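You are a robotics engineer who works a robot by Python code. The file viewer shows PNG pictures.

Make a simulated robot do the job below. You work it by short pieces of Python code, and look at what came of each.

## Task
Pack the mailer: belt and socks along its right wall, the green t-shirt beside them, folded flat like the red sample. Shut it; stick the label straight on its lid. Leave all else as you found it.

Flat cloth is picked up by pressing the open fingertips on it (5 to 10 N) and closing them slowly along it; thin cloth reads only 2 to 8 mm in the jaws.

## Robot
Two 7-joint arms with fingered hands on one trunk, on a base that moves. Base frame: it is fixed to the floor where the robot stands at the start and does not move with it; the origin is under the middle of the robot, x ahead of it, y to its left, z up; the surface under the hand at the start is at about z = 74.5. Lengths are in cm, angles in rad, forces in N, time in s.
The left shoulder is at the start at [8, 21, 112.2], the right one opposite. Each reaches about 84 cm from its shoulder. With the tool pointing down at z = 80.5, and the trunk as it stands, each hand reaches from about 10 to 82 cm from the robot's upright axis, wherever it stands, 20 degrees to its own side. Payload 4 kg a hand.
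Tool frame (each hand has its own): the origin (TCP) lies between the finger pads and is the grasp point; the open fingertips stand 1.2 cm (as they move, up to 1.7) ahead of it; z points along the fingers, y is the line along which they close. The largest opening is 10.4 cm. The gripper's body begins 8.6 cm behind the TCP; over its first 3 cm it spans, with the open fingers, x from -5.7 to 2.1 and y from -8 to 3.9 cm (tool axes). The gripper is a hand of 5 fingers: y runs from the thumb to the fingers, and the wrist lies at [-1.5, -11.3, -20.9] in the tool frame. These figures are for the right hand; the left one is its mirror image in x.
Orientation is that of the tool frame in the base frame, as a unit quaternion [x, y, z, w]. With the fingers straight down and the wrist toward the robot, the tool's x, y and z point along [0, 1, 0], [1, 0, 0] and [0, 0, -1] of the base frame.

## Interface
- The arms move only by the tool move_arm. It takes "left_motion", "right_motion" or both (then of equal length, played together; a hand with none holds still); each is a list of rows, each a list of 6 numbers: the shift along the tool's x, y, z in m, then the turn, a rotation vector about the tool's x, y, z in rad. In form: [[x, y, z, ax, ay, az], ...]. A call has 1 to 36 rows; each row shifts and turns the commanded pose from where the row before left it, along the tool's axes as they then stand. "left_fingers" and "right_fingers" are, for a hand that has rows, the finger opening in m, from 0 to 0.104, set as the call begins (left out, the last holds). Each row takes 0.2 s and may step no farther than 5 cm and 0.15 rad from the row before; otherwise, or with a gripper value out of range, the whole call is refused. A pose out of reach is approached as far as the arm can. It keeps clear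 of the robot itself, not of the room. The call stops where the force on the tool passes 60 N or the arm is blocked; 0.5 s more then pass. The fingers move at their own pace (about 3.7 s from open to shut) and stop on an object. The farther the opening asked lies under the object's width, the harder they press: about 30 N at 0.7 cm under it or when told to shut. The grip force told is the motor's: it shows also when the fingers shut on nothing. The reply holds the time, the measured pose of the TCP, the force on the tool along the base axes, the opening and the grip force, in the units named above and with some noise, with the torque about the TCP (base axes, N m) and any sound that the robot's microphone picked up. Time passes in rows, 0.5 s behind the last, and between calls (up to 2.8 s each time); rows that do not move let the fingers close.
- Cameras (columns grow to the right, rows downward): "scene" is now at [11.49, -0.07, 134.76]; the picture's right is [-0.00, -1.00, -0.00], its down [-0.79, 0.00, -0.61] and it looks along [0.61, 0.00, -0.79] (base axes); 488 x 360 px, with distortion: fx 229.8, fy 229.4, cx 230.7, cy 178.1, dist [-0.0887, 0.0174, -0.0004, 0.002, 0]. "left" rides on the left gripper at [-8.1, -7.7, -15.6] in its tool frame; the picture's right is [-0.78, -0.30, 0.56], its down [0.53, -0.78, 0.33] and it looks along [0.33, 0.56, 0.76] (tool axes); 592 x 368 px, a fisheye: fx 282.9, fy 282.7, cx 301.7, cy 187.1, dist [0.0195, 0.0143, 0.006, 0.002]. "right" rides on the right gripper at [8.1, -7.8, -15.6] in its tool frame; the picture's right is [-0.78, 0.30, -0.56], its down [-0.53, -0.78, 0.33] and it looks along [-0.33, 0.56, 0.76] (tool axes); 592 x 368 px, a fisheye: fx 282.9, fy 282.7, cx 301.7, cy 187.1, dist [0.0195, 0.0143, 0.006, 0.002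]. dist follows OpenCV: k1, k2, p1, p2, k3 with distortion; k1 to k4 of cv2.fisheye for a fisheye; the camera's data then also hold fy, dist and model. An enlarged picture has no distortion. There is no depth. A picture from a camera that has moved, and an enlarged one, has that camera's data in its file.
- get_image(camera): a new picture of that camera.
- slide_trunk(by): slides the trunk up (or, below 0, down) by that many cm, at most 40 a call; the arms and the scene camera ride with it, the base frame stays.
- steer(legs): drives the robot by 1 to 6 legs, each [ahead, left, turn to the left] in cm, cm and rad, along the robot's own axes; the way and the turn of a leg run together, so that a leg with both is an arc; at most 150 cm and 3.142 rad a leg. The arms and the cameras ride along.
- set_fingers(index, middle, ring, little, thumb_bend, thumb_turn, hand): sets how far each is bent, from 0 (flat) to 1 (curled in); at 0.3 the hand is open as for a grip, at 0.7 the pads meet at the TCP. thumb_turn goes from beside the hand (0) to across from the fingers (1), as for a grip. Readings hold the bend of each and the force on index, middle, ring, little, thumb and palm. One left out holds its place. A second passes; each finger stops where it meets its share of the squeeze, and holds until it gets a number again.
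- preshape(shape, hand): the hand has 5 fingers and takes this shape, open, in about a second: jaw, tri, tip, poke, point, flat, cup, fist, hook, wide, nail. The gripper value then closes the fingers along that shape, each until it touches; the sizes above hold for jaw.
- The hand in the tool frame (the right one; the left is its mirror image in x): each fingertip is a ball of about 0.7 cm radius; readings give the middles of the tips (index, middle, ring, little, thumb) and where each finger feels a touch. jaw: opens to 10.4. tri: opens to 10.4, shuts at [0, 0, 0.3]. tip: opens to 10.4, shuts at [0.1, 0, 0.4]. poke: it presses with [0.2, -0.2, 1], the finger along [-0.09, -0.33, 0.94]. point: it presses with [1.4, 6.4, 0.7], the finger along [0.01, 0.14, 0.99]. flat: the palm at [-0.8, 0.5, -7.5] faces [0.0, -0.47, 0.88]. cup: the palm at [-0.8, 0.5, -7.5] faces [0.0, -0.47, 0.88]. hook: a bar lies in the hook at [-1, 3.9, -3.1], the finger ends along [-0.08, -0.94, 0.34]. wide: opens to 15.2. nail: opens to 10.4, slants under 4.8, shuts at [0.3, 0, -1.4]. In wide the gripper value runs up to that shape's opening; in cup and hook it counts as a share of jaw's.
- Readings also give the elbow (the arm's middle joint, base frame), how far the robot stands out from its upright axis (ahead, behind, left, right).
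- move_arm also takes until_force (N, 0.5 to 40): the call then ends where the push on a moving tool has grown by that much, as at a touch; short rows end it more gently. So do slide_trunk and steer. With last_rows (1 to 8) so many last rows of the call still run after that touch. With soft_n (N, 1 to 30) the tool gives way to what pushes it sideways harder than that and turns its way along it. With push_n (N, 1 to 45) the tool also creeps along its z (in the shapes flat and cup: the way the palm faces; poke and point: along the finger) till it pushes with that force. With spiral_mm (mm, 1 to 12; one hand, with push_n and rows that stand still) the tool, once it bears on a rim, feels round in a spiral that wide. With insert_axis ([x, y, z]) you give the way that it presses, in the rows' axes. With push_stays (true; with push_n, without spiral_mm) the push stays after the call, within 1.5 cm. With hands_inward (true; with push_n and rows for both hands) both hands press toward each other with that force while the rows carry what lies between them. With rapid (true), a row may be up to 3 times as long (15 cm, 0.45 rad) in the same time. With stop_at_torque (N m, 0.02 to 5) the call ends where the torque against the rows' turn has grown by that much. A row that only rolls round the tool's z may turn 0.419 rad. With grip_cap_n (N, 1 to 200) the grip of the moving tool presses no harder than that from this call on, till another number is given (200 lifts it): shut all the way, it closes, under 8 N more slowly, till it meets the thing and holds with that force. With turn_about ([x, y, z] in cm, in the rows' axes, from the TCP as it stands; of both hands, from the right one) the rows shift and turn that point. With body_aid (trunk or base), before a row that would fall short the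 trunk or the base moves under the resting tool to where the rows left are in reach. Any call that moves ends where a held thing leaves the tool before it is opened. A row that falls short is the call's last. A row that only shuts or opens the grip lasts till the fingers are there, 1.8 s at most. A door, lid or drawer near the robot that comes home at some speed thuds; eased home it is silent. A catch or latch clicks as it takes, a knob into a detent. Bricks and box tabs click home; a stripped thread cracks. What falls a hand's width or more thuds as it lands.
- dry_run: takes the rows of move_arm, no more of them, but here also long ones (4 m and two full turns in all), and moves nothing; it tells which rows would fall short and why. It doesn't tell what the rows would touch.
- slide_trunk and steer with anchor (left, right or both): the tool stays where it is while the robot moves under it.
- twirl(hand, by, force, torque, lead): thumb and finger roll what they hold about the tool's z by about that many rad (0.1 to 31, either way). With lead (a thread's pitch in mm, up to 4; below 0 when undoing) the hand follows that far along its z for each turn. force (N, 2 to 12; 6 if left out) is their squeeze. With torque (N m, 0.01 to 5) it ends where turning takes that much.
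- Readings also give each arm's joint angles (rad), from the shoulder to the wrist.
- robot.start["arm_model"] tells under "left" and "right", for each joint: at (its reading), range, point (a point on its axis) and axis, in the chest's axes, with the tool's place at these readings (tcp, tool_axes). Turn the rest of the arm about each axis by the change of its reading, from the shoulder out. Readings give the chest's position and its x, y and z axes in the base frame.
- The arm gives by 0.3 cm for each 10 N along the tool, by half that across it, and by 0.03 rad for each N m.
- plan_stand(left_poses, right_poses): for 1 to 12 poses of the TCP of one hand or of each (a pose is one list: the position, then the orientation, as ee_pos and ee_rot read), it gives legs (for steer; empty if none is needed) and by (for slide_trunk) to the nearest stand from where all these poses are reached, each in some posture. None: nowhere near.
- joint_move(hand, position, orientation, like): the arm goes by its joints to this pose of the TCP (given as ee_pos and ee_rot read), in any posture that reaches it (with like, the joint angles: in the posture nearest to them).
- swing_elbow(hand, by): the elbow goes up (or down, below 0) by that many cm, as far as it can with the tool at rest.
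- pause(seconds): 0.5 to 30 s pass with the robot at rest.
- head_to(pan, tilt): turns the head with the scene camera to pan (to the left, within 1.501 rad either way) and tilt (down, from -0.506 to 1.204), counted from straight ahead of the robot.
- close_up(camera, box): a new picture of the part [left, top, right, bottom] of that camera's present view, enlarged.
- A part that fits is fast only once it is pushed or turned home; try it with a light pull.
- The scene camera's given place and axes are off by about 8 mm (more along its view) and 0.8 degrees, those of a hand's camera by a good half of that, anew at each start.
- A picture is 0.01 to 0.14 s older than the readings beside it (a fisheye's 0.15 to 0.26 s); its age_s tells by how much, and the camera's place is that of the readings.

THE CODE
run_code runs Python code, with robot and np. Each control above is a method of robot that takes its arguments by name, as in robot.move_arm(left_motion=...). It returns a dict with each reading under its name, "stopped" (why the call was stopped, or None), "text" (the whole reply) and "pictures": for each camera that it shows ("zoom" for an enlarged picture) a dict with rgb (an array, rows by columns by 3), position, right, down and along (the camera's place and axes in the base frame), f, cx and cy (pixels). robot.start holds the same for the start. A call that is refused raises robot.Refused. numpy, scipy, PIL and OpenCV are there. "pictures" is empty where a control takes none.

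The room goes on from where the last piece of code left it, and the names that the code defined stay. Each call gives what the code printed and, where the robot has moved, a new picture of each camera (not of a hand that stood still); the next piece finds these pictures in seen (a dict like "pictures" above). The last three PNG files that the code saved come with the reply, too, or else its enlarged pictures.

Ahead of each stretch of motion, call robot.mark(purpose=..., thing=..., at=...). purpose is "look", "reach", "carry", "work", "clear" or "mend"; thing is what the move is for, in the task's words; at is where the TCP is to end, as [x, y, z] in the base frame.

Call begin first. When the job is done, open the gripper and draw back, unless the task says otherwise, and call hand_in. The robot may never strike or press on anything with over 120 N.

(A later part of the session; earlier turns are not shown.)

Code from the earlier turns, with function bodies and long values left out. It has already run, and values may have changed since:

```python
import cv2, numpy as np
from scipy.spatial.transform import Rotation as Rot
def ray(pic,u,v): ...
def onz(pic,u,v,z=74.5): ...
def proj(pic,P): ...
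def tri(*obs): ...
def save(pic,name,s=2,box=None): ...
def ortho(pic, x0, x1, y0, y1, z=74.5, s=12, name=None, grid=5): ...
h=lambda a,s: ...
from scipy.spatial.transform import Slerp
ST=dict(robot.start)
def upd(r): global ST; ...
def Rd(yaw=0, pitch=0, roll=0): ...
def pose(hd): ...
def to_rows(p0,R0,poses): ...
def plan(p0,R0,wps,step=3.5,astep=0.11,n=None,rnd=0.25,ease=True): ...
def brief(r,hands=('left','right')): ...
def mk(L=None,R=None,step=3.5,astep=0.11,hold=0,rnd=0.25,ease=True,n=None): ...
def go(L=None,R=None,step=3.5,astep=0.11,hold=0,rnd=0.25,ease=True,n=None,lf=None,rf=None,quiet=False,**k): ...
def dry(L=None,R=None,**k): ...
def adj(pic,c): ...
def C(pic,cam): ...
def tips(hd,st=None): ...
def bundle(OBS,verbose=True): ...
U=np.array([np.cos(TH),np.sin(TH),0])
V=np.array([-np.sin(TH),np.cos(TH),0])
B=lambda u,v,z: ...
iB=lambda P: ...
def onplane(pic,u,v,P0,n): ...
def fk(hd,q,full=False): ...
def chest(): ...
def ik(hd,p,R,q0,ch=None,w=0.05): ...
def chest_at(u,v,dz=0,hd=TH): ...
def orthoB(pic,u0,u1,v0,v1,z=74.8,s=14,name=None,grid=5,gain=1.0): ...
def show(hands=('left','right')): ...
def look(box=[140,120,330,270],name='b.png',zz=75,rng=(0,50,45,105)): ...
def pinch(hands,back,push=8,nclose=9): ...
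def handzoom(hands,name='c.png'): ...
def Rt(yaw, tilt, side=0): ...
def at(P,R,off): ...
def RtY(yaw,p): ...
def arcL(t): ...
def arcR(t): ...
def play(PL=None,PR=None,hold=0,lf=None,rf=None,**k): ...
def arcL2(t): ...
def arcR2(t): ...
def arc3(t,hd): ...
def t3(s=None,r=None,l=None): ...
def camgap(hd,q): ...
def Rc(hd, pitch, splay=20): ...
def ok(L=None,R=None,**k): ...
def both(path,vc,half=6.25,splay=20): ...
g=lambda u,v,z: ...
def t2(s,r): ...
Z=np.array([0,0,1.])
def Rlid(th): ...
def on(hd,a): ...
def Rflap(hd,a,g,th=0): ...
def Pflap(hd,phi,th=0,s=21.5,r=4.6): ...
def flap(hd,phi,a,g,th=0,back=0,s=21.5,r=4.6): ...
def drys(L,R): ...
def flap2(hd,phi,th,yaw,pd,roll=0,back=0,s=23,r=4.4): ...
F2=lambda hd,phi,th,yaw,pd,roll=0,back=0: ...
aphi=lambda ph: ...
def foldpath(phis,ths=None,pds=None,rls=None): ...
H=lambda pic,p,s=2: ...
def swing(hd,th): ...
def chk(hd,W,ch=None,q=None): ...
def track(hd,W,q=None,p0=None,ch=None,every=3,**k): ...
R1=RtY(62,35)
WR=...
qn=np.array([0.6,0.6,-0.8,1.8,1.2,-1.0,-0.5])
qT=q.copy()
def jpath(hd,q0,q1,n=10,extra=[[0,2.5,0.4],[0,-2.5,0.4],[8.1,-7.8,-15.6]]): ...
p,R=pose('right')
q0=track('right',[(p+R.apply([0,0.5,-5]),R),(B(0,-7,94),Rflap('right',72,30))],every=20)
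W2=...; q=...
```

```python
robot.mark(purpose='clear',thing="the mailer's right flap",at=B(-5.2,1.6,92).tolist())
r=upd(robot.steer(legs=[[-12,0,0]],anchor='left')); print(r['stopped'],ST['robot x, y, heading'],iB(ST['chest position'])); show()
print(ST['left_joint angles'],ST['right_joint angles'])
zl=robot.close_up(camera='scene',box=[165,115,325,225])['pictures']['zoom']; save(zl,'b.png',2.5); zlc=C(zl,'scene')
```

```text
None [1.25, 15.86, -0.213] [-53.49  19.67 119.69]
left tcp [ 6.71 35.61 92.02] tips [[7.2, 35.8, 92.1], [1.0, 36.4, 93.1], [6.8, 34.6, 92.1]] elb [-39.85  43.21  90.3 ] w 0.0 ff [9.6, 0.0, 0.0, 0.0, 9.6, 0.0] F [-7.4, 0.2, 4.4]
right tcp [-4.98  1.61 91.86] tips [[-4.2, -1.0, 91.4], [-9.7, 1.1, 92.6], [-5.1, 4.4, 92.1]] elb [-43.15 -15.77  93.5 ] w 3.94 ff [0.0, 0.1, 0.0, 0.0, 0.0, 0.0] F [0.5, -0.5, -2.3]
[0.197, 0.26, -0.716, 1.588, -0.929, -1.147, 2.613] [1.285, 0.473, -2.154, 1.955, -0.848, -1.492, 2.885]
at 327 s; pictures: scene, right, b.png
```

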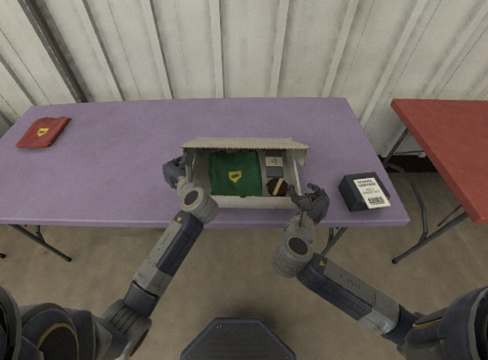

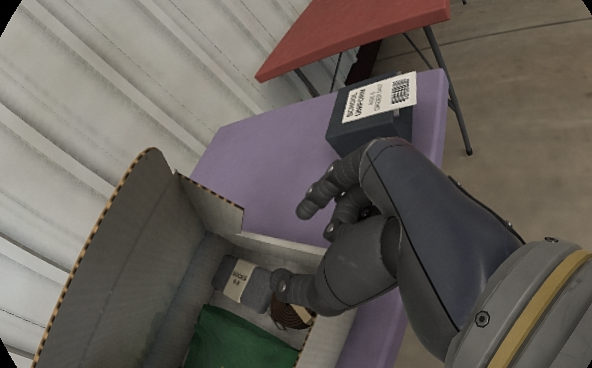

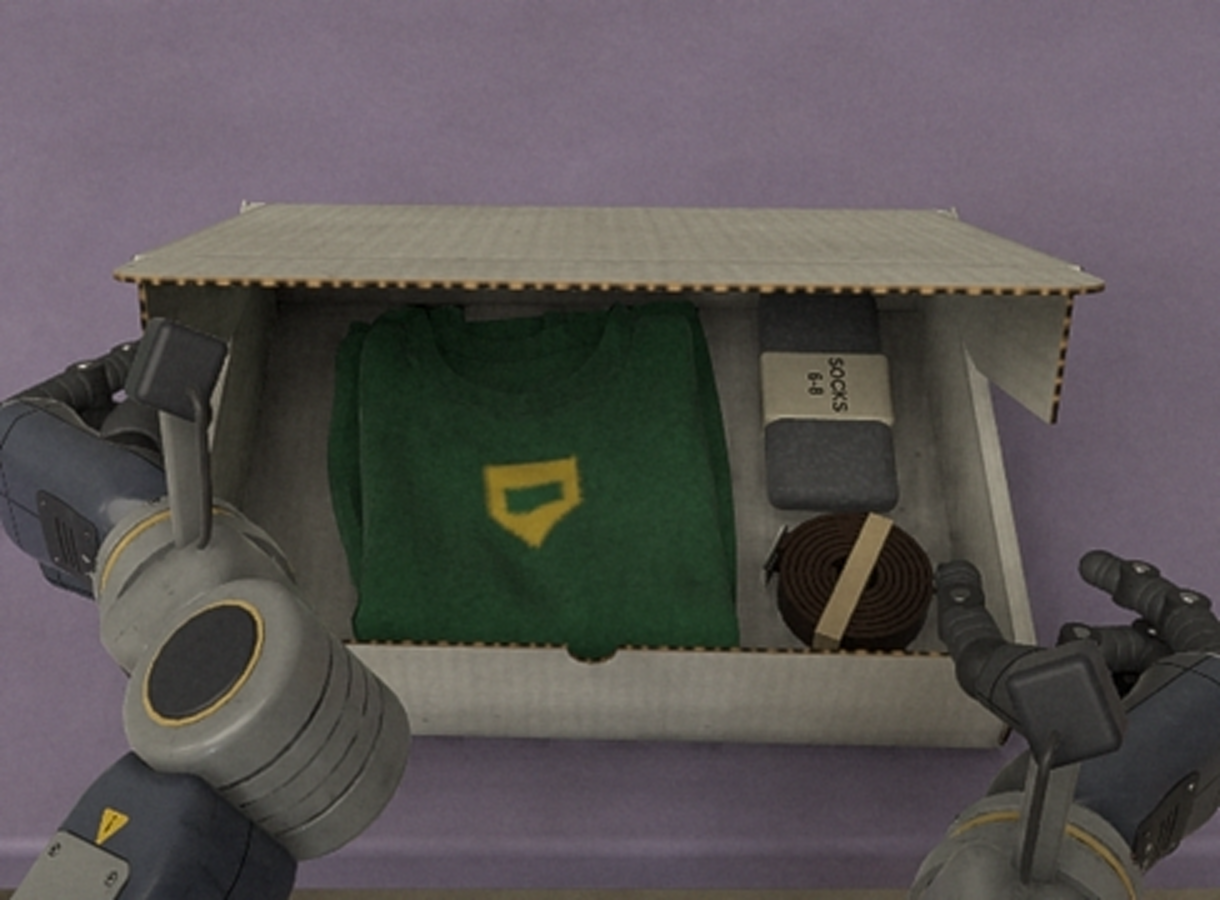

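```python
for nm,px,z in [('Ftop1',(345,641),81.7),('Ftop2',(945,653),81.7),('notchL',(566,645),81.7),('notchR',(619,646),81.7),('Fbot1',(410,736),74.5),('FRbot',(1003,746),74.5),('BL',(243,203),81.7),('BR',(957,210),81.7)]:
    print(nm,iB(onz(*H(zlc,px,2.5),z)))
rc=C(seen['right'],'right')
print('lid corner R',[iB(x) if i==0 else x for i,x in enumerate(tri(H(zlc,(1079,267),2.5),(rc,176,172)))],'flap corner',[iB(x) if i==0 else x for i,x in enumerate(tri(H(zlc,(1052,421),2.5),(rc,243,209)))])
q0=np.array(ST['right_joint angles'])
for tgt in [(B(-6,4,106),RtY(40,30)),(B(-6,0,106),RtY(40,30))]:
    qT=chk('right',[tgt],q=qn); jpath('right',q0,qT,extra=[[0,2.8,0.4],[0,5,-6],[8.1,-7.8,-15.6]])
```

```text
Ftop1 [-0.93 28.22 81.7 ]
Ftop2 [-1.57  2.47 81.7 ]
notchL [-1.14 18.66 81.7 ]
notchR [-1.2  16.38 81.7 ]
Fbot1 [-1.36 25.79 74.5 ]
FRbot [-1.88 -1.47 74.5 ]
BL [27.3  35.55 81.7 ]
BR [26.45 -2.36 81.7 ]
lid corner R [array([ 4.69, -0.36, 98.28]), [0.02, 0.02]] flap corner [array([ 2.71, -0.55, 91.83]), [0.03, 0.03]]
   r [ -6.   4. 106.] [ 0.94  0.6  -0.71  2.09  1.1  -1.37 -0.32] 0.0 elb [-38. -15.  94.] wr [-21. -10. 118.] gap 11.4
0.0 [-5.2  1.7 92. ] [[-4.0, -1.0, 92.0], [-10.0, -4.0, 93.0], [-18.0, 6.0, 105.0]] 11.5
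0.1 [-4.4  0.4 90.1] [[-3.0, -2.0, 90.0], [-8.0, -6.0, 93.0], [-15.0, 6.0, 105.0]] 11.5
0.2 [-4.1 -0.1 88.8] [[-3.0, -3.0, 89.0], [-7.0, -6.0, 93.0], [-12.0, 6.0, 105.0]] 11.5
0.3 [-4.2 -0.1 88.3] [[-3.0, -2.0, 88.0], [-5.0, -6.0, 93.0], [-10.0, 6.0, 105.0]] 11.5
0.4 [-4.4  0.4 88.7] [[-2.0, -2.0, 88.0], [-3.0, -5.0, 94.0], [-10.0, 6.0, 106.0]] 11.5
0.5 [-4.7  1.2 89.9] [[-2.0, -0.0, 89.0], [-2.0, -4.0, 95.0], [-10.0, 7.0, 107.0]] 11.5
0.6 [-5.   2.  91.9] [[-2.0, 1.0, 92.0], [-1.0, -2.0, 97.0], [-12.0, 7.0, 109.0]] 11.5
0.7 [-5.2  2.8 94.6] [[-2.0, 3.0, 94.0], [-1.0, 0.0, 101.0], [-14.0, 6.0, 111.0]] 11.5
0.8 [-5.4  3.4 97.9] [[-3.0, 4.0, 98.0], [-1.0, 2.0, 104.0], [-17.0, 5.0, 113.0]] 11.5
0.9 [ -5.6   3.8 101.7] [[-3.0, 5.0, 102.0], [-3.0, 4.0, 109.0], [-20.0, 3.0, 115.0]] 11.5
1.0 [ -6.   4. 106.] [[-4.0, 6.0, 107.0], [-5.0, 5.0, 114.0], [-22.0, 1.0, 116.0]] 11.4
   r [ -6.  -0. 106.] [ 1.02  0.62 -0.66  2.03  1.22 -1.41 -0.42] 0.0 elb [-38. -16.  94.] wr [-21. -14. 118.] gap 11.1
0.0 [-5.2  1.7 92. ] [[-4.0, -1.0, 92.0], [-10.0, -4.0, 93.0], [-18.0, 6.0, 105.0]] 11.5
0.1 [-4.4 -0.2 89.7] [[-4.0, -3.0, 89.0], [-8.0, -6.0, 93.0], [-14.0, 6.0, 105.0]] 11.5
0.2 [-4.2 -1.3 88.1] [[-3.0, -4.0, 88.0], [-7.0, -7.0, 93.0], [-11.0, 5.0, 105.0]] 11.5
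0.3 [-4.4 -1.8 87.3] [[-3.0, -4.0, 87.0], [-5.0, -8.0, 92.0], [-10.0, 5.0, 105.0]] 11.5
0.4 [-4.7 -1.6 87.5] [[-3.0, -4.0, 87.0], [-4.0, -7.0, 93.0], [-9.0, 4.0, 105.0]] 11.5
0.5 [-5.1 -1.2 88.7] [[-3.0, -3.0, 88.0], [-2.0, -6.0, 94.0], [-9.0, 4.0, 107.0]] 11.5
0.6 [-5.3 -0.6 90.8] [[-3.0, -2.0, 90.0], [-1.0, -5.0, 96.0], [-11.0, 4.0, 109.0]] 11.5
0.7 [-5.5 -0.2 93.7] [[-3.0, -0.0, 93.0], [-1.0, -3.0, 99.0], [-13.0, 3.0, 111.0]] 11.5
0.8 [-5.6  0.1 97.2] [[-3.0, 1.0, 97.0], [-1.0, -1.0, 104.0], [-16.0, 2.0, 113.0]] 11.5
0.9 [ -5.7   0.2 101.3] [[-3.0, 1.0, 102.0], [-3.0, 0.0, 109.0], [-19.0, -1.0, 115.0]] 11.5
1.0 [ -6.   0. 106.] [[-4.0, 2.0, 107.0], [-5.0, 1.0, 114.0], [-22.0, -3.0, 116.0]] 11.1
at 327 s; pictures: none, as the robot has not moved
```

```python
tgt=(B(-11.5,3,105),RtY(40,30))
qT=chk('right',[tgt],q=qn); jpath('right',q0,qT,extra=[[0,2.8,0.4],[0,5,-6],[-4.5,3,-6]])
WR=[(B(-8,1,96),Rflap('right',70,45)),(B(-8,4,102),Rflap('right',35,52)),(B(-7,10,107),RtY(45,28)),(B(1,20,106),RtY(35,30))]
print(ok(R=WR))
```

```text
r [-11.5   3.  105. ] [ 1.05  0.42 -0.66  2.25  1.14 -1.52 -0.4 ] 0.0 elb [-42. -11.  92.] wr [-26. -11. 117.] gap 10.9
0.0 [-5.2  1.7 92. ] [[-4.0, -1.0, 92.0], [-10.0, -4.0, 93.0], [-12.0, -2.0, 89.0]] 11.5
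0.1 [-4.7  0.4 90.4] [[-4.0, -2.0, 90.0], [-9.0, -6.0, 93.0], [-11.0, -4.0, 90.0]] 11.5
0.2 [-4.9 -0.2 89.3] [[-4.0, -3.0, 89.0], [-7.0, -6.0, 93.0], [-11.0, -5.0, 90.0]] 11.5
0.3 [-5.4  0.  88.9] [[-4.0, -2.0, 89.0], [-6.0, -6.0, 94.0], [-10.0, -6.0, 91.0]] 11.5
0.4 [-6.2  0.7 89.4] [[-4.0, -1.0, 89.0], [-5.0, -5.0, 94.0], [-10.0, -6.0, 92.0]] 11.5
0.5 [-7.1  1.5 90.7] [[-5.0, -0.0, 90.0], [-4.0, -4.0, 96.0], [-9.0, -6.0, 94.0]] 11.5
0.6 [-8.   2.3 92.7] [[-5.0, 1.0, 92.0], [-4.0, -2.0, 98.0], [-8.0, -5.0, 96.0]] 11.5
0.7 [-8.9  2.8 95.3] [[-6.0, 3.0, 95.0], [-5.0, -0.0, 101.0], [-7.0, -4.0, 99.0]] 11.5
0.8 [-9.8  3.1 98.2] [[-7.0, 4.0, 98.0], [-6.0, 2.0, 105.0], [-7.0, -3.0, 103.0]] 11.5
0.9 [-10.6   3.2 101.5] [[-8.0, 4.0, 102.0], [-8.0, 3.0, 109.0], [-7.0, -2.0, 107.0]] 11.5
1.0 [-11.5   3.  105. ] [[-9.0, 5.0, 106.0], [-10.0, 4.0, 113.0], [-9.0, -1.0, 112.0]] 10.9
True
at 327 s; pictures: scene
```

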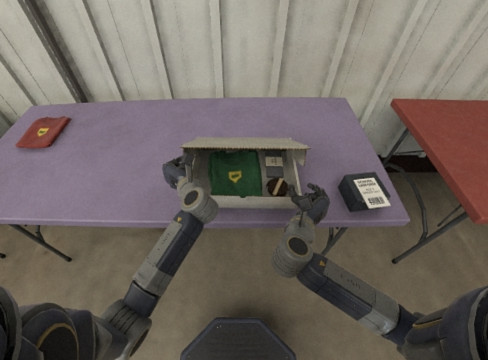

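```python
W2=[(B(-3,20,96),RtY(28,33)),(B(-5,20,83.3),RtY(20,38)),(B(-4.5,20,80),RtY(20,40)),(B(-3,20,79.5),RtY(20,42)),(B(-2,20,84),RtY(20,42))]
track('right',WR+W2,every=4)
print(drys(None,WR+W2)[:300])
print(ok(R=WR+W2[:2],step=5,astep=0.14,ease=False))
```

```text
r 0 [-5.3  1.5 92.3] [ 1.28  0.48 -2.13  1.99 -0.8  -1.5   2.8 ] 0.0 elb [-43. -16.  94.] wr [-27.   9. 100.] gap 11.5
   r 4 [-7.7  1.2 95.9] [ 1.06  0.55 -1.73  2.22 -0.38 -1.75  2.17] 0.0 elb [-40. -16.  94.] wr [-27.   6. 109.] gap 11.5
   r 8 [ -8.   3. 100.] [ 1.11  0.75 -1.5   2.33  0.14 -1.6   1.8 ] 0.0 elb [-38. -20.  98.] wr [-27.   1. 115.] gap 11.5
   r 12 [ -7.8   4.9 102.8] [ 1.15  0.9  -1.38  2.32  0.5  -1.39  1.44] 0.0 elb [-38. -23. 101.] wr [-25.  -2. 117.] gap 11.5
   r 16 [ -7.5   6.7 104.3] [ 1.22  1.02 -1.42  2.28  0.67 -1.09  1.07] 0.0 elb [-39. -26. 104.] wr [-25.  -3. 118.] gap 11.5
   r 20 [ -7.2   8.6 105.8] [ 1.23  1.19 -1.42  2.2   0.96 -0.83  0.62] 0.0 elb [-38. -28. 108.] wr [-22.  -5. 119.] gap 11.5
   r 24 [ -5.2  12.3 106.8] [ 1.06  1.3  -1.4   2.08  1.09 -0.74  0.33] 0.0 elb [-33. -27. 111.] wr [-19.  -2. 120.] gap 11.5
   r 28 [ -0.4  20.  102.5] [ 0.67  1.06 -1.42  1.94  0.4  -0.9   0.75] 0.0 elb [-27. -19. 105.] wr [-17.   8. 115.] gap 11.5
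   r 32 [-4.1 20.  89.2] [ 0.98  0.51 -1.84  1.87 -0.4  -0.71  0.94] 0.0 elb [-39. -15.  94.] wr [-23.  10. 100.] gap 11.5
   r 36 [-2.4 20.  82.3] [ 1.16  0.31 -1.97  1.59 -1.05 -0.46  1.41] 0.0 elb [-43. -11.  91.] wr [-23.  11.  90.] gap 11.5
   r 37 [-2. 20. 84.] [ 1.09  0.34 -1.92  1.63 -0.94 -0.49  1.32] 0.0 elb [-43. -12.  92.] wr [-23.  11.  92.] gap 11.5
every row is in reach
right fingertips at the last pose, as now bent (base frame): [[54.2, 5.9, 85.6], [48.8, 4.3, 87.3], [48.2, 2.5, 87.7], [47.8, 1.3, 88.1], [50.1, 5.3, 82.0]]
True
at 327 s; pictures: scene
```

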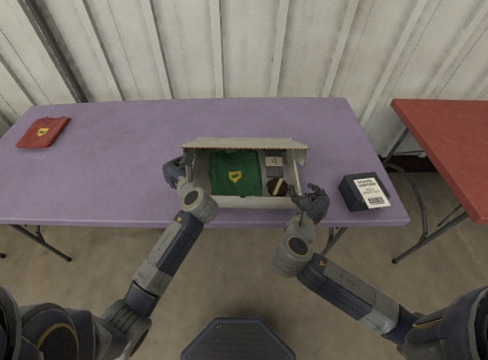

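```python
WR=[(B(-8,1,96),Rflap('right',70,45)),(B(-8,4,102),Rflap('right',35,52)),(B(-7,10,106.5),RtY(45,28)),(B(-1,17,106),RtY(35,30)),(B(1.6,19.5,104.3),RtY(32,30))]
robot.mark(purpose='reach',thing="the mailer's lid",at=WR[-1][0].tolist())
if ok(R=WR,astep=0.13):
    r=go(R=WR,astep=0.13,rf=0,grip_cap_n=15,quiet=True); print(r['stopped']); show(); print(ST['right_joint angles'])
p,R=pose('left')
Rl=RtY(-28,33)
WL=[(p+R.apply([0,0,-6.5]),R),(B(-2,42,95),Rflap('left',68,35)),(B(2,47,98),Rflap('left',35,48)),(B(10,46,99),RtY(-40,33))]
track('left',WL,every=4); print(ok(L=WL,astep=0.13))
```

```text
None
left tcp [ 6.66 35.62 92.05] tips [[7.1, 35.8, 92.1], [0.9, 36.4, 93.1], [6.7, 34.6, 92.1]] elb [-39.95  43.19  90.3 ] w 0.0 ff [9.3, 0.0, 0.1, 0.1, 9.4, 0.0] F [-6.3, -1.7, 4.0]
right tcp [  1.58  19.49 104.31] tips [[1.7, 20.0, 104.1], [-0.4, 17.4, 108.3], [1.1, 19.0, 103.6]] elb [-25.1  -18.98 106.8 ] w 0.0 ff [0.0, 0.0, 0.0, 0.0, 0.0, 0.0] F [0.7, -0.7, -1.7]
[0.639, 1.14, -1.358, 1.888, 0.51, -0.918, 0.721]
   l 0 [ 5.1 35.9 92.6] [ 0.21  0.21 -0.72  1.65 -0.94 -1.15  2.58] 0.0 elb [-41.  43.  90.] wr [-17.  28.  99.] gap 11.5
   l 4 [-1.3 40.6 94.8] [ 0.38 -0.03 -0.57  2.03 -0.63 -1.04  1.85] 0.0 elb [-48.  41.  90.] wr [-23.  36. 104.] gap 11.5
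   l 8 [ 0.1 44.7 96.6] [ 0.59  0.2  -0.41  2.03  0.11 -1.19  1.05] 0.0 elb [-43.  44.  90.] wr [-20.  46. 109.] gap 11.5
   l 12 [ 2.8 46.9 98.1] [ 0.7   0.46 -0.38  1.81  0.55 -1.3   0.56] 0.0 elb [-37.  49.  92.] wr [-15.  54. 112.] gap 11.5
   l 16 [ 5.3 46.6 98.4] [ 0.74  0.53 -0.41  1.66  0.81 -1.16  0.05] 0.0 elb [-36.  50.  93.] wr [-13.  56. 111.] gap 11.5
   l 20 [ 7.8 46.3 98.7] [ 0.74  0.64 -0.43  1.47  1.09 -1.14 -0.49] 0.0 elb [-34.  53.  95.] wr [ -9.  59. 110.] gap 11.4
   l 24 [10. 46. 99.] [ 0.7   0.78 -0.43  1.25  1.3  -1.2  -0.95] 0.0 elb [-31.  54.  97.] wr [ -5.  61. 110.] gap 10.3
True
at 333 s; pictures: scene, right
```

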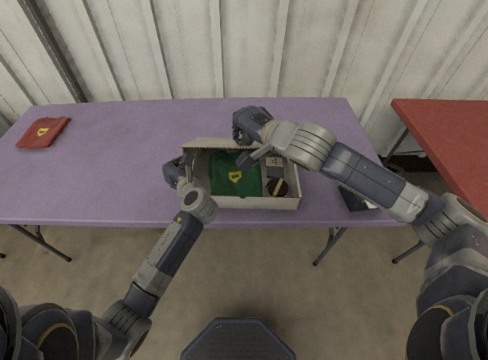

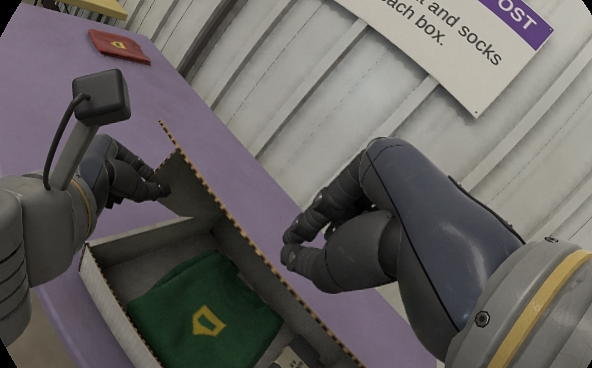

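```python
show()
p,R=pose('left')
WL=[(p+R.apply([0,0.2,-6.5]),R),(B(-2,42,95),Rflap('left',68,35)),(B(2,47,98),Rflap('left',35,48)),(B(10,46,99),RtY(-40,33))]
robot.mark(purpose='clear',thing="the mailer's left flap",at=WL[-1][0].tolist())
if ok(L=WL,astep=0.13):
    kw=mk(L=WL,astep=0.13)
    rows=[[0.]*6]*4+kw['left_motion']
    r=upd(robot.move_arm(left_motion=rows,left_fingers=0.03)); print(r['stopped'],len(rows)); show(); print(ST['left_joint angles'])
```

```text
left tcp [ 6.66 35.62 92.05] tips [[7.1, 35.8, 92.1], [0.9, 36.4, 93.1], [6.7, 34.6, 92.1]] elb [-39.95  43.19  90.3 ] w 0.0 ff [9.3, 0.0, 0.1, 0.1, 9.4, 0.0] F [-6.3, -1.7, 4.0]
right tcp [  1.58  19.49 104.31] tips [[1.7, 20.0, 104.1], [-0.4, 17.4, 108.3], [1.1, 19.0, 103.6]] elb [-25.1  -18.98 106.8 ] w 0.0 ff [0.0, 0.0, 0.0, 0.0, 0.0, 0.0] F [0.7, -0.7, -1.7]
None 26
left tcp [10.05 45.94 98.93] tips [[11.7, 44.6, 99.8], [8.4, 48.5, 102.8], [8.7, 47.1, 97.4]] elb [-31.46  54.19  96.9 ] w 2.87 ff [0.0, 0.0, 0.0, 0.1, 0.0, 0.1] F [-3.8, 0.6, 1.9]
right tcp [  1.55  19.55 104.32] tips [[1.7, 20.1, 104.1], [-0.6, 17.2, 108.8], [1.0, 19.1, 103.7]] elb [-25.2 -19.  106.7] w 0.0 ff [0.1, 0.0, 0.0, 0.1, 0.1, 0.1] F [2.1, -0.2, -1.6]
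[0.712, 0.771, -0.433, 1.272, 1.293, -1.197, -0.937]
at 340 s; pictures: scene, left
```

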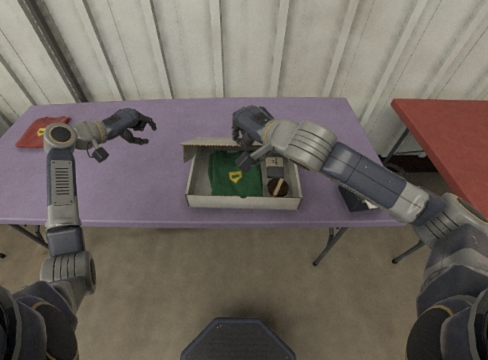

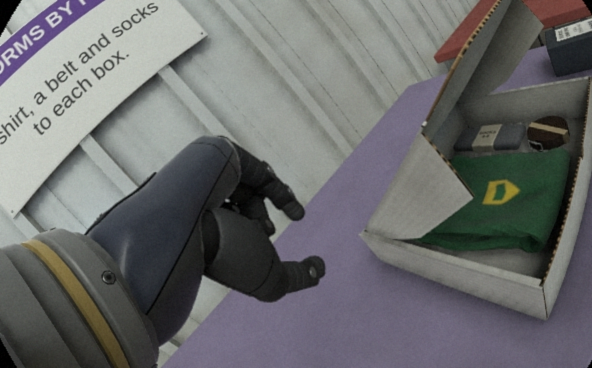

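```python
z2=robot.close_up(camera='left',box=[345,60,592,330])['pictures']['zoom']; save(np.clip(z2['rgb']*1.5,0,255),'a.png',2); z2c=C(z2,'left')
zl=robot.close_up(camera='scene',box=[165,115,325,225])['pictures']['zoom']; save(zl,'b.png',2.5); zlc=C(zl,'scene')
```

```text
at 340 s; pictures: a.png, b.png
```

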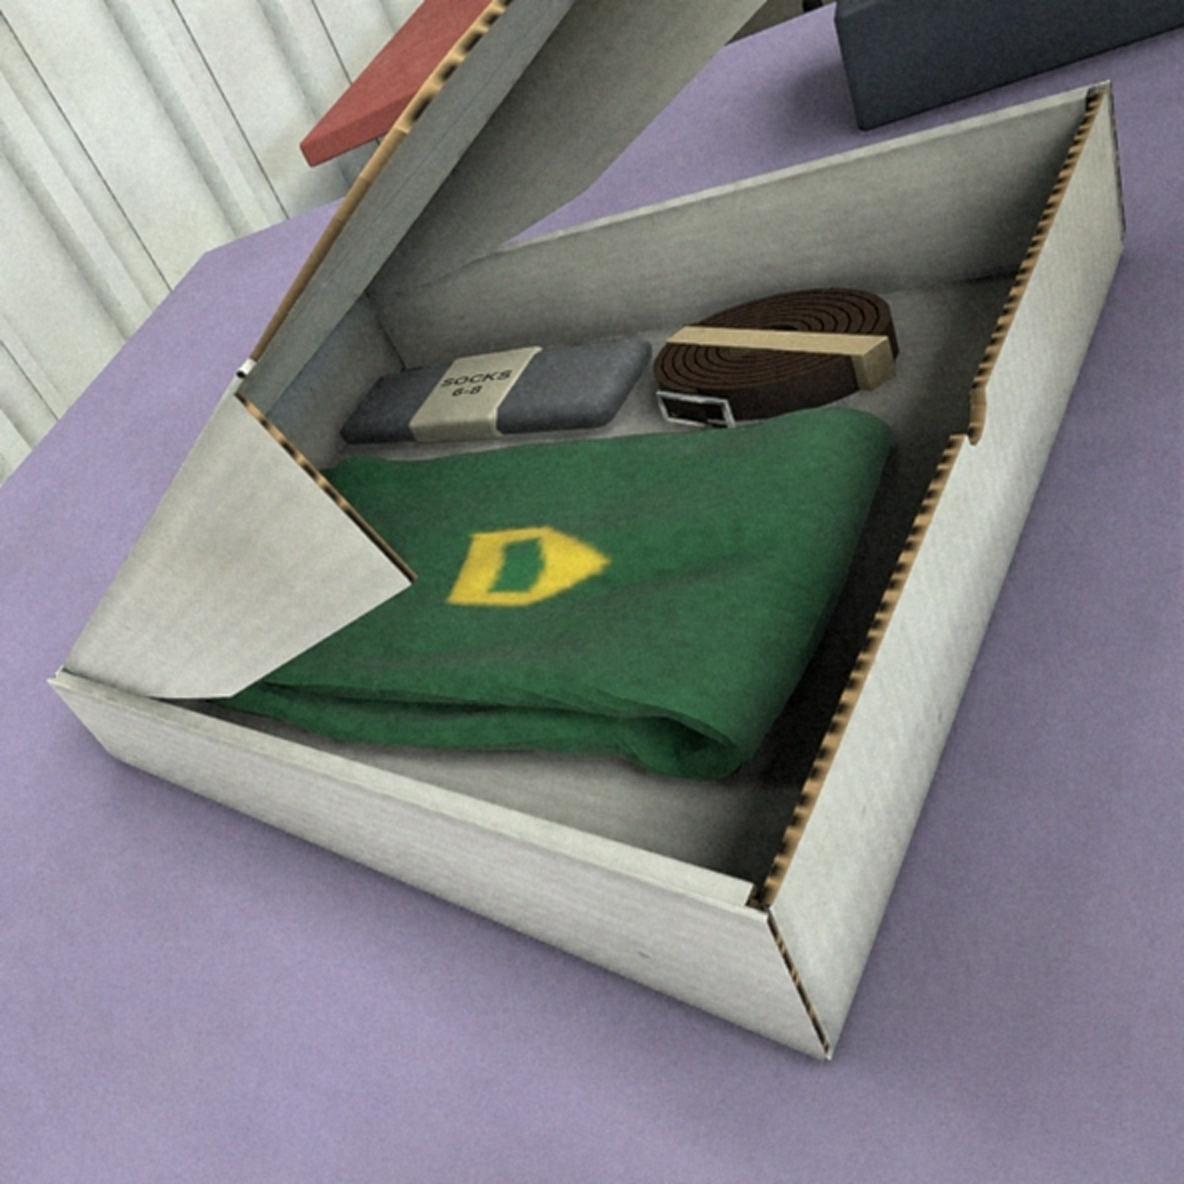

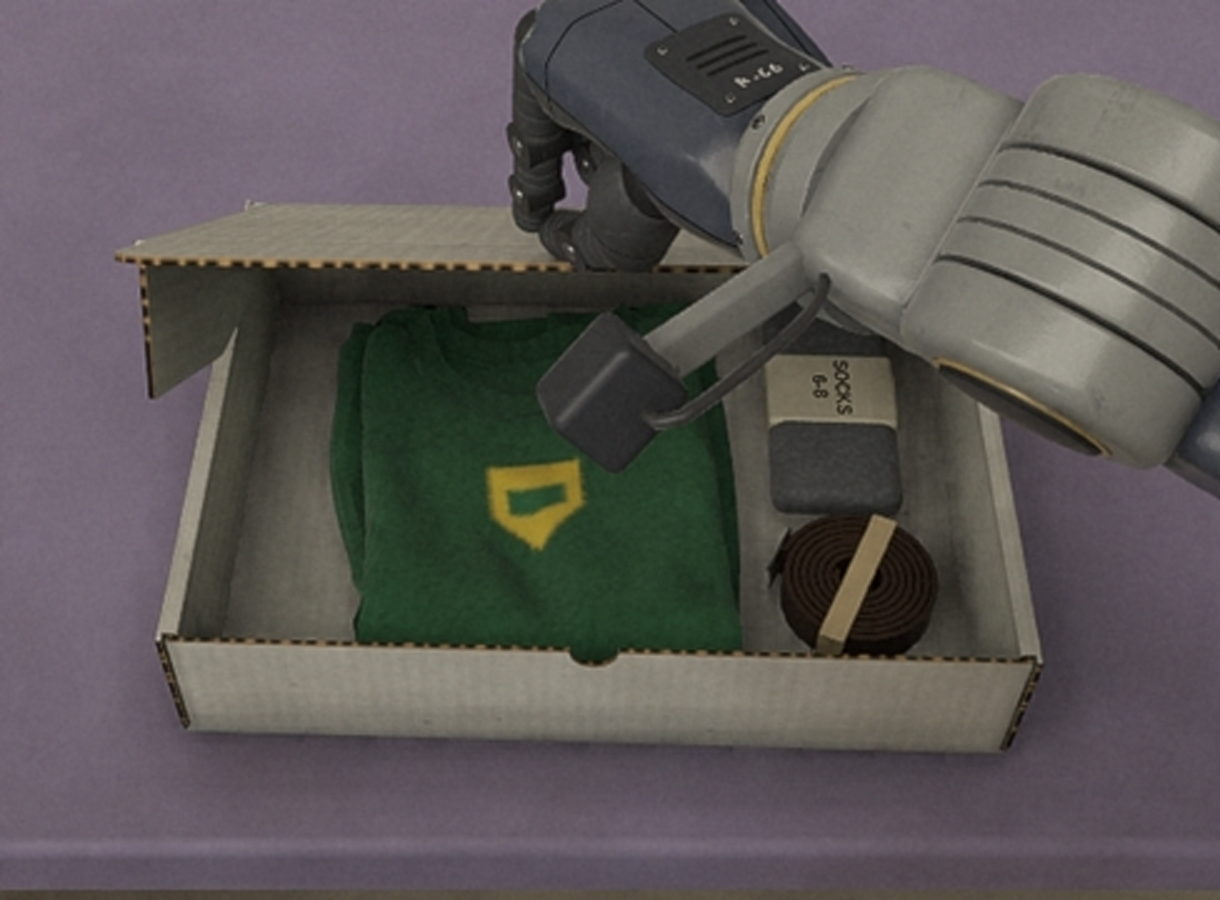

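```python
def T2(nm,a,b):
    P,e=tri(H(zlc,a,2.5),H(z2c,b)); print(nm,iB(P),e); return iB(P)
T2('lid corner L',(137,243),(243,372)); T2('FL top',(163,636),(768,909)); T2('FL bot',(187,729),(828,1058)); T2('FR top',(1036,659),(1104,85)); T2('FR bot',(1006,750),(1122,250))
T2('BL top',(246,204),(52,680)); T2('notchL',(569,649),(962,436)); T2('flap corner',(150,398),(414,580))
print(iB(onz(*H(z2c,(64,670)),81.75)), iB(onz(*H(z2c,(750,884)),81.7)))
```

```text
lid corner L [ 5.61 35.08 99.15] [0.22, 0.22]
FL top [-0.52 36.09 81.83] [0.2, 0.2]
FL bot [-0.57 36.18 74.28] [0.27, 0.27]
FR top [-1.96 -1.18 82.08] [0.12, 0.12]
FR bot [-1.98 -1.54 74.46] [0.06, 0.06]
BL top [26.87 35.35 82.18] [0.17, 0.17]
notchL [-1.2  18.54 81.81] [0.18, 0.18]
flap corner [ 3.96 35.48 92.38] [0.27, 0.27]
[27.39 34.23 81.75] [ 0.1  35.36 81.7 ]
at 340 s; pictures: none, as the robot has not moved
```

```python
def boxframe(u,v,deg):
    global BO,BU,BV,BA
    BA=deg; BO=B(u,v,0); Rz=Rot.from_euler('z',deg,degrees=True); BU=Rz.apply(U); BV=Rz.apply(V)
def Bx(du,dv,z): return BO+du*BU+dv*BV+z*Z
def iBx(P): d=np.array(P)-BO; return np.array([d@BU,d@BV,d[2]]).round(2)
boxframe(-1.18,19.5,-2.2)
p,R=pose('right'); TT=[R.inv().apply(t-p) for t in tips('right')]; oI,oT=TT[0],TT[4]; print(oI,oT)
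def lidpt(al,s,w):
    a=np.radians(al); return 28.3-s*np.cos(a)-w*np.sin(a), 81.75+s*np.sin(a)-w*np.cos(a)
def arc(al):
    f=(38-al)/38; R=RtY(32-14*f,30+8*f); du,z=lidpt(al,32.2,-0.85)
    return (at(Bx(du,0,z),R,oT),R)
als=[38.5,36,32,28,24,20,16,12,8,4.5,2,1]
PR=[arc(a) for a in als]
robot.mark(purpose='work',thing="the mailer's lid",at=PR[-1][0].tolist())
t=drys(None,PR); print(t[:200])
if t.startswith('every row'):
    r=play(None,PR,until_force=10); show(['right'])
z2=robot.close_up(camera='left',box=[345,60,592,330])['pictures']['zoom']; save(np.clip(z2['rgb']*1.5,0,255),'a.png',2); z2c=C(z2,'left')
zl=robot.close_up(camera='scene',box=[165,125,325,235])['pictures']['zoom']; save(zl,'b.png',2.5); zlc=C(zl,'scene')
```

```text
[0.35 0.22 0.43] [-0.08 -0.89  0.17]
every row is in reach
right fingertips at the last pose, as now bent (base frame): [[49.8, 6.5, 83.7], [46.0, 4.8, 87.9], [45.6, 3.1, 88.3], [45.3, 2.0, 88.7], [48.9, 5.9, 83.2]]
stopped None []
right tcp [-4.53 19.91 83.91] tips [[-4.0, 20.3, 83.8], [-7.7, 17.9, 87.8], [-4.9, 19.6, 83.4]] elb [-43.44 -12.05  91.8 ] w 0.0 ff [0.0, 0.0, 0.1, 0.0, 0.1, 0.1] F [-1.5, 1.2, 0.7]
at 350 s; pictures: scene, right, a.png, b.png
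```

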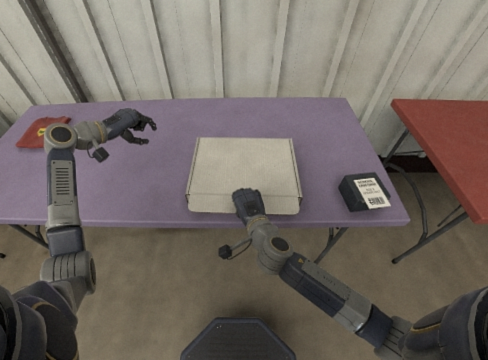

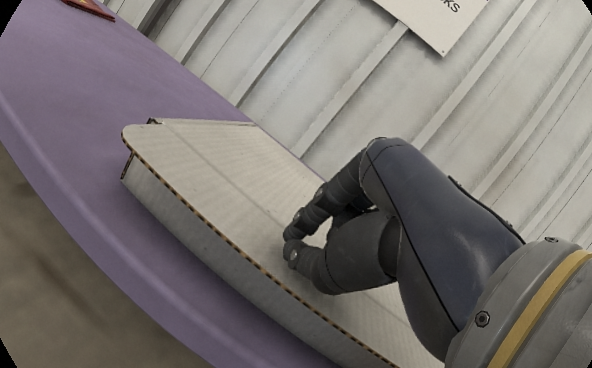

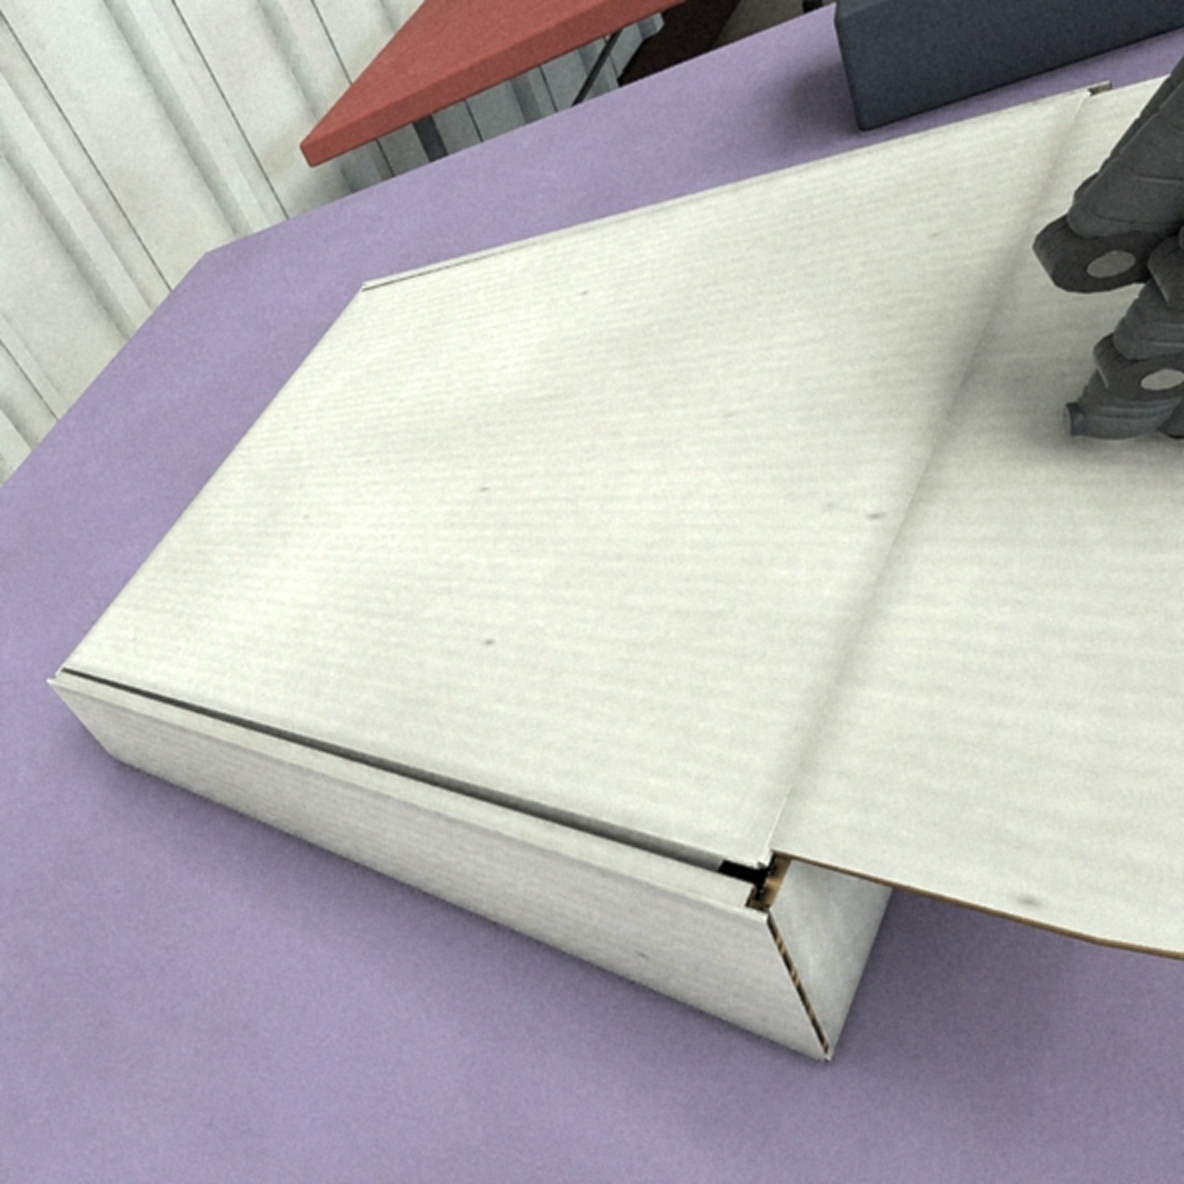

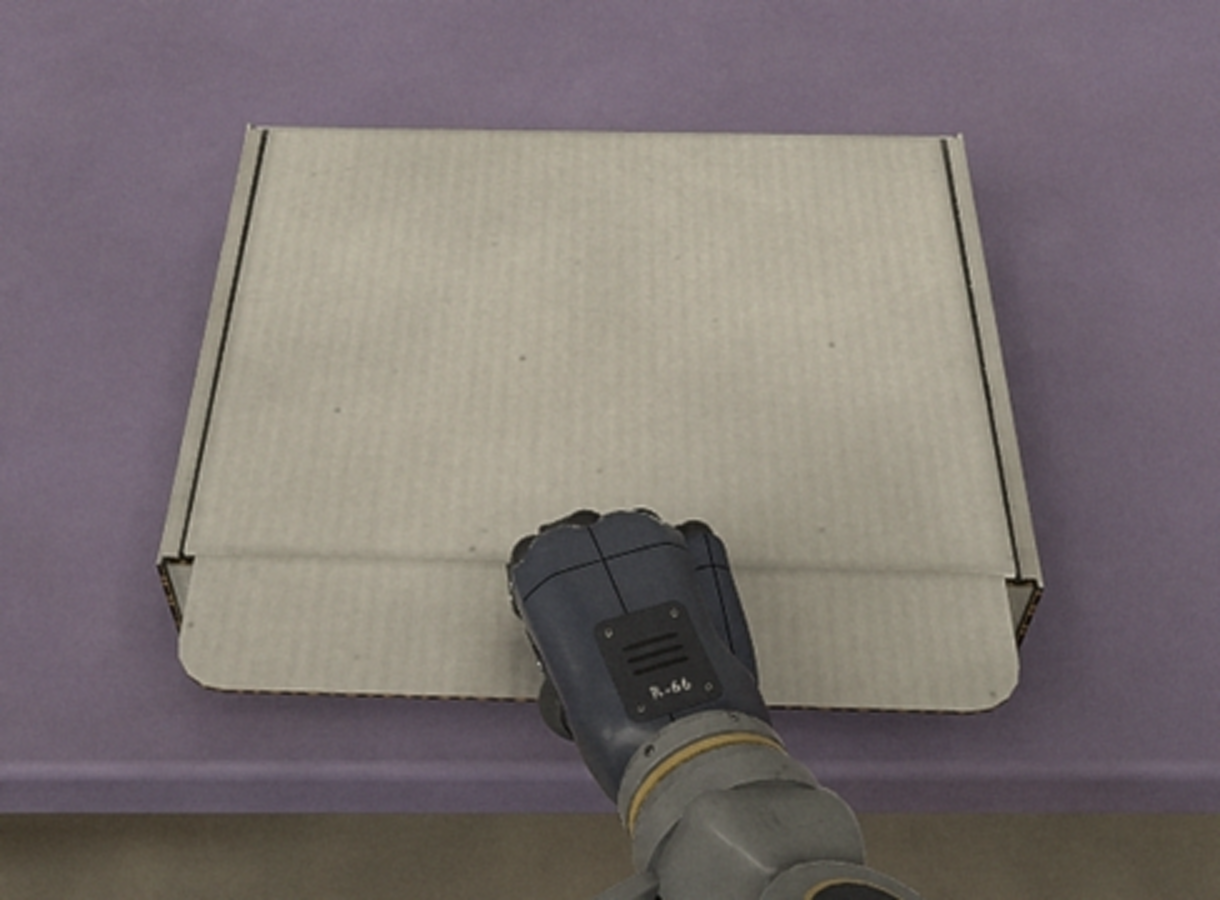

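```python
Rl=RtY(-35,22); oTL=oT*np.array([-1,1,1])
PLp=at(Bx(26.0,1.5,81.9+0.7),Rl,oTL)
ch=chest_at(-53.5,19.67,-0.5)
q=chk('left',[(PLp,Rl)],ch=ch,q=np.array([0.3,0.9,-0.5,0.8,1.3,-0.8,-0.9]))
chk('right',[(B(-4.5,20,83.9),RtY(18,38)),(B(-3.3,20,79.5),RtY(18,40)),(B(-2,20,84),RtY(18,42))],ch=ch)
robot.mark(purpose='reach',thing='the mailer, to steady it',at=PLp.tolist())
r=upd(robot.slide_trunk(by=-8,anchor='right')); print(r['stopped']); show()
WL=[(B(18,34,92),RtY(-37,27)),(PLp+[0,0,3.5],Rl),(PLp+[0,0,0.5],Rl)]
if ok(L=WL,step=3):
    r=go(L=WL,step=3,lf=0,grip_cap_n=15,quiet=True); print(r['stopped']); show()
```

```text
l [25.4 19.5 83.1] [-0.12  1.26 -0.55  0.18  1.24 -0.54 -0.85] 0.0 elb [-18.  39. 101.] wr [11. 31. 98.] gap 11.5
   r [-4.5 20.  83.9] [ 0.95  0.41 -1.8   1.93 -0.53 -0.83  0.95] 0.0 elb [-40. -12.  84.] wr [-25.  12.  93.] gap 11.5
   r [-3.3 20.  79.5] [ 1.05  0.37 -1.91  1.78 -0.73 -0.67  1.13] 0.0 elb [-42. -12.  84.] wr [-24.  12.  88.] gap 11.5
   r [-2. 20. 84.] [ 0.89  0.44 -1.74  1.85 -0.62 -0.74  1.06] 0.0 elb [-39. -13.  85.] wr [-23.  12.  92.] gap 11.5
None
left tcp [10.02 46.   90.94] tips [[11.7, 44.6, 91.8], [8.4, 48.6, 94.8], [8.7, 47.1, 89.4]] elb [-31.5  54.4  89. ] w 2.87 ff [0.0, 0.1, 0.0, 0.1, 0.0, 0.0] F [-4.0, 0.5, 2.0]
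right tcp [-4.53 19.82 83.98] tips [[-4.0, 20.3, 84.0], [-7.7, 17.8, 87.9], [-4.9, 19.5, 83.5]] elb [-41.11 -11.96  83.9 ] w 0.0 ff [0.0, 0.0, 0.1, 0.0, 0.0, 0.0] F [2.1, 1.1, -2.1]
None
left tcp [25.39 19.41 83.59] tips [[25.7, 18.9, 83.4], [23.9, 21.5, 88.3], [24.9, 19.7, 83.2]] elb [-18.09  38.94 100.  ] w 0.0 ff [0.0, 0.1, 0.0, 0.0, 0.0, 0.0] F [-4.3, -1.2, 2.0]
right tcp [-4.53 19.8  83.92] tips [[-4.1, 20.3, 83.9], [-7.7, 17.8, 87.8], [-4.9, 19.6, 83.5]] elb [-41.13 -11.86  84.  ] w 0.09 ff [0.0, 0.1, 0.1, 0.1, 0.0, 0.0] F [2.2, 0.6, -1.4]
at 356 s; pictures: scene, left
```

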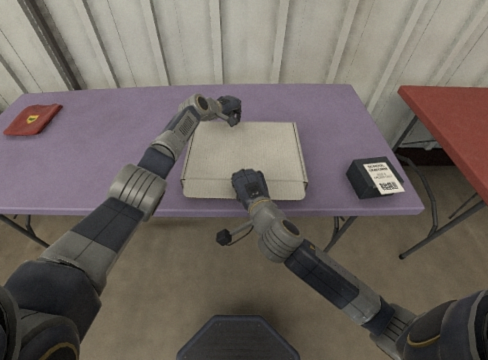

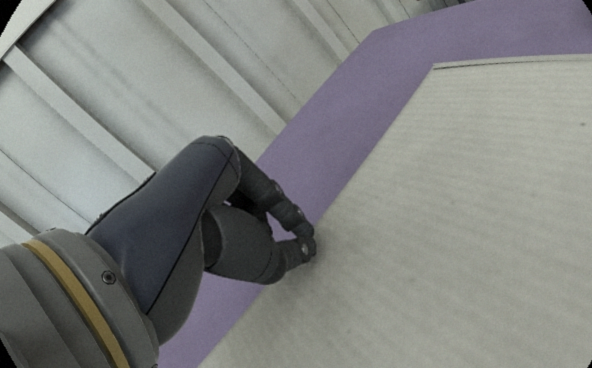

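```python
p,R=pose('left')
WL=[(p+[0,0,-0.85],R)]
if ok(L=WL,step=0.3):
    r=go(L=WL,step=0.3,hold=2,quiet=True); print(r['stopped'],ST.get('left_mean force')); show(['left']); print(ST['left_joint angles'],ST['left_gripper_force'])
```

```text
None [-4.25, -0.12, 7.36]
left tcp [25.55 19.42 83.12] tips [[26.0, 18.6, 83.0], [24.3, 21.5, 87.4], [25.1, 19.9, 83.0]] elb [-18.13  38.63 100.1 ] w 0.7 ff [0.0, 0.0, 0.1, 0.0, 4.9, 0.0] F [-0.6, -1.3, 6.8]
[-0.11, 1.232, -0.469, 0.241, 1.133, -0.548, -0.822] 0.0
at 358 s; pictures: scene, left
```

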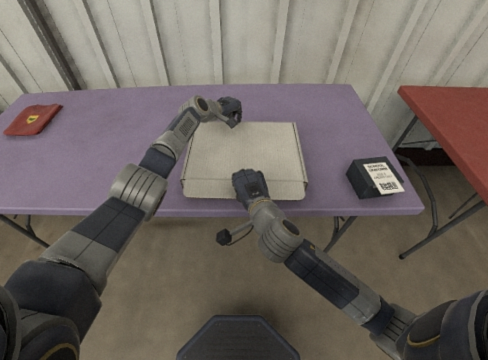

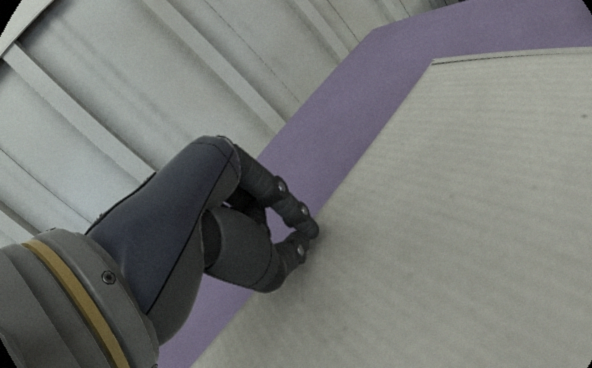

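```python
p,R=pose('left')
WL=[(p+[0,0,-0.6],R)]
r=go(L=WL,step=0.3,hold=2,quiet=True); print(r['stopped'],ST.get('left_mean force')); show(['left']); print(ST['left_gripper_force'])
handzoom(['left','right'])
```

```text
None [-5.35, -0.04, 11.79]
left tcp [25.38 19.41 82.99] tips [[25.5, 19.0, 82.7], [23.9, 21.6, 88.2], [25.0, 19.8, 83.1]] elb [-18.09  38.43 100.2 ] w 0.61 ff [0.0, 0.0, 0.0, 0.0, 0.0, 0.0] F [-7.3, 1.5, 11.9]
14.6
at 360 s; pictures: scene, c.png
```

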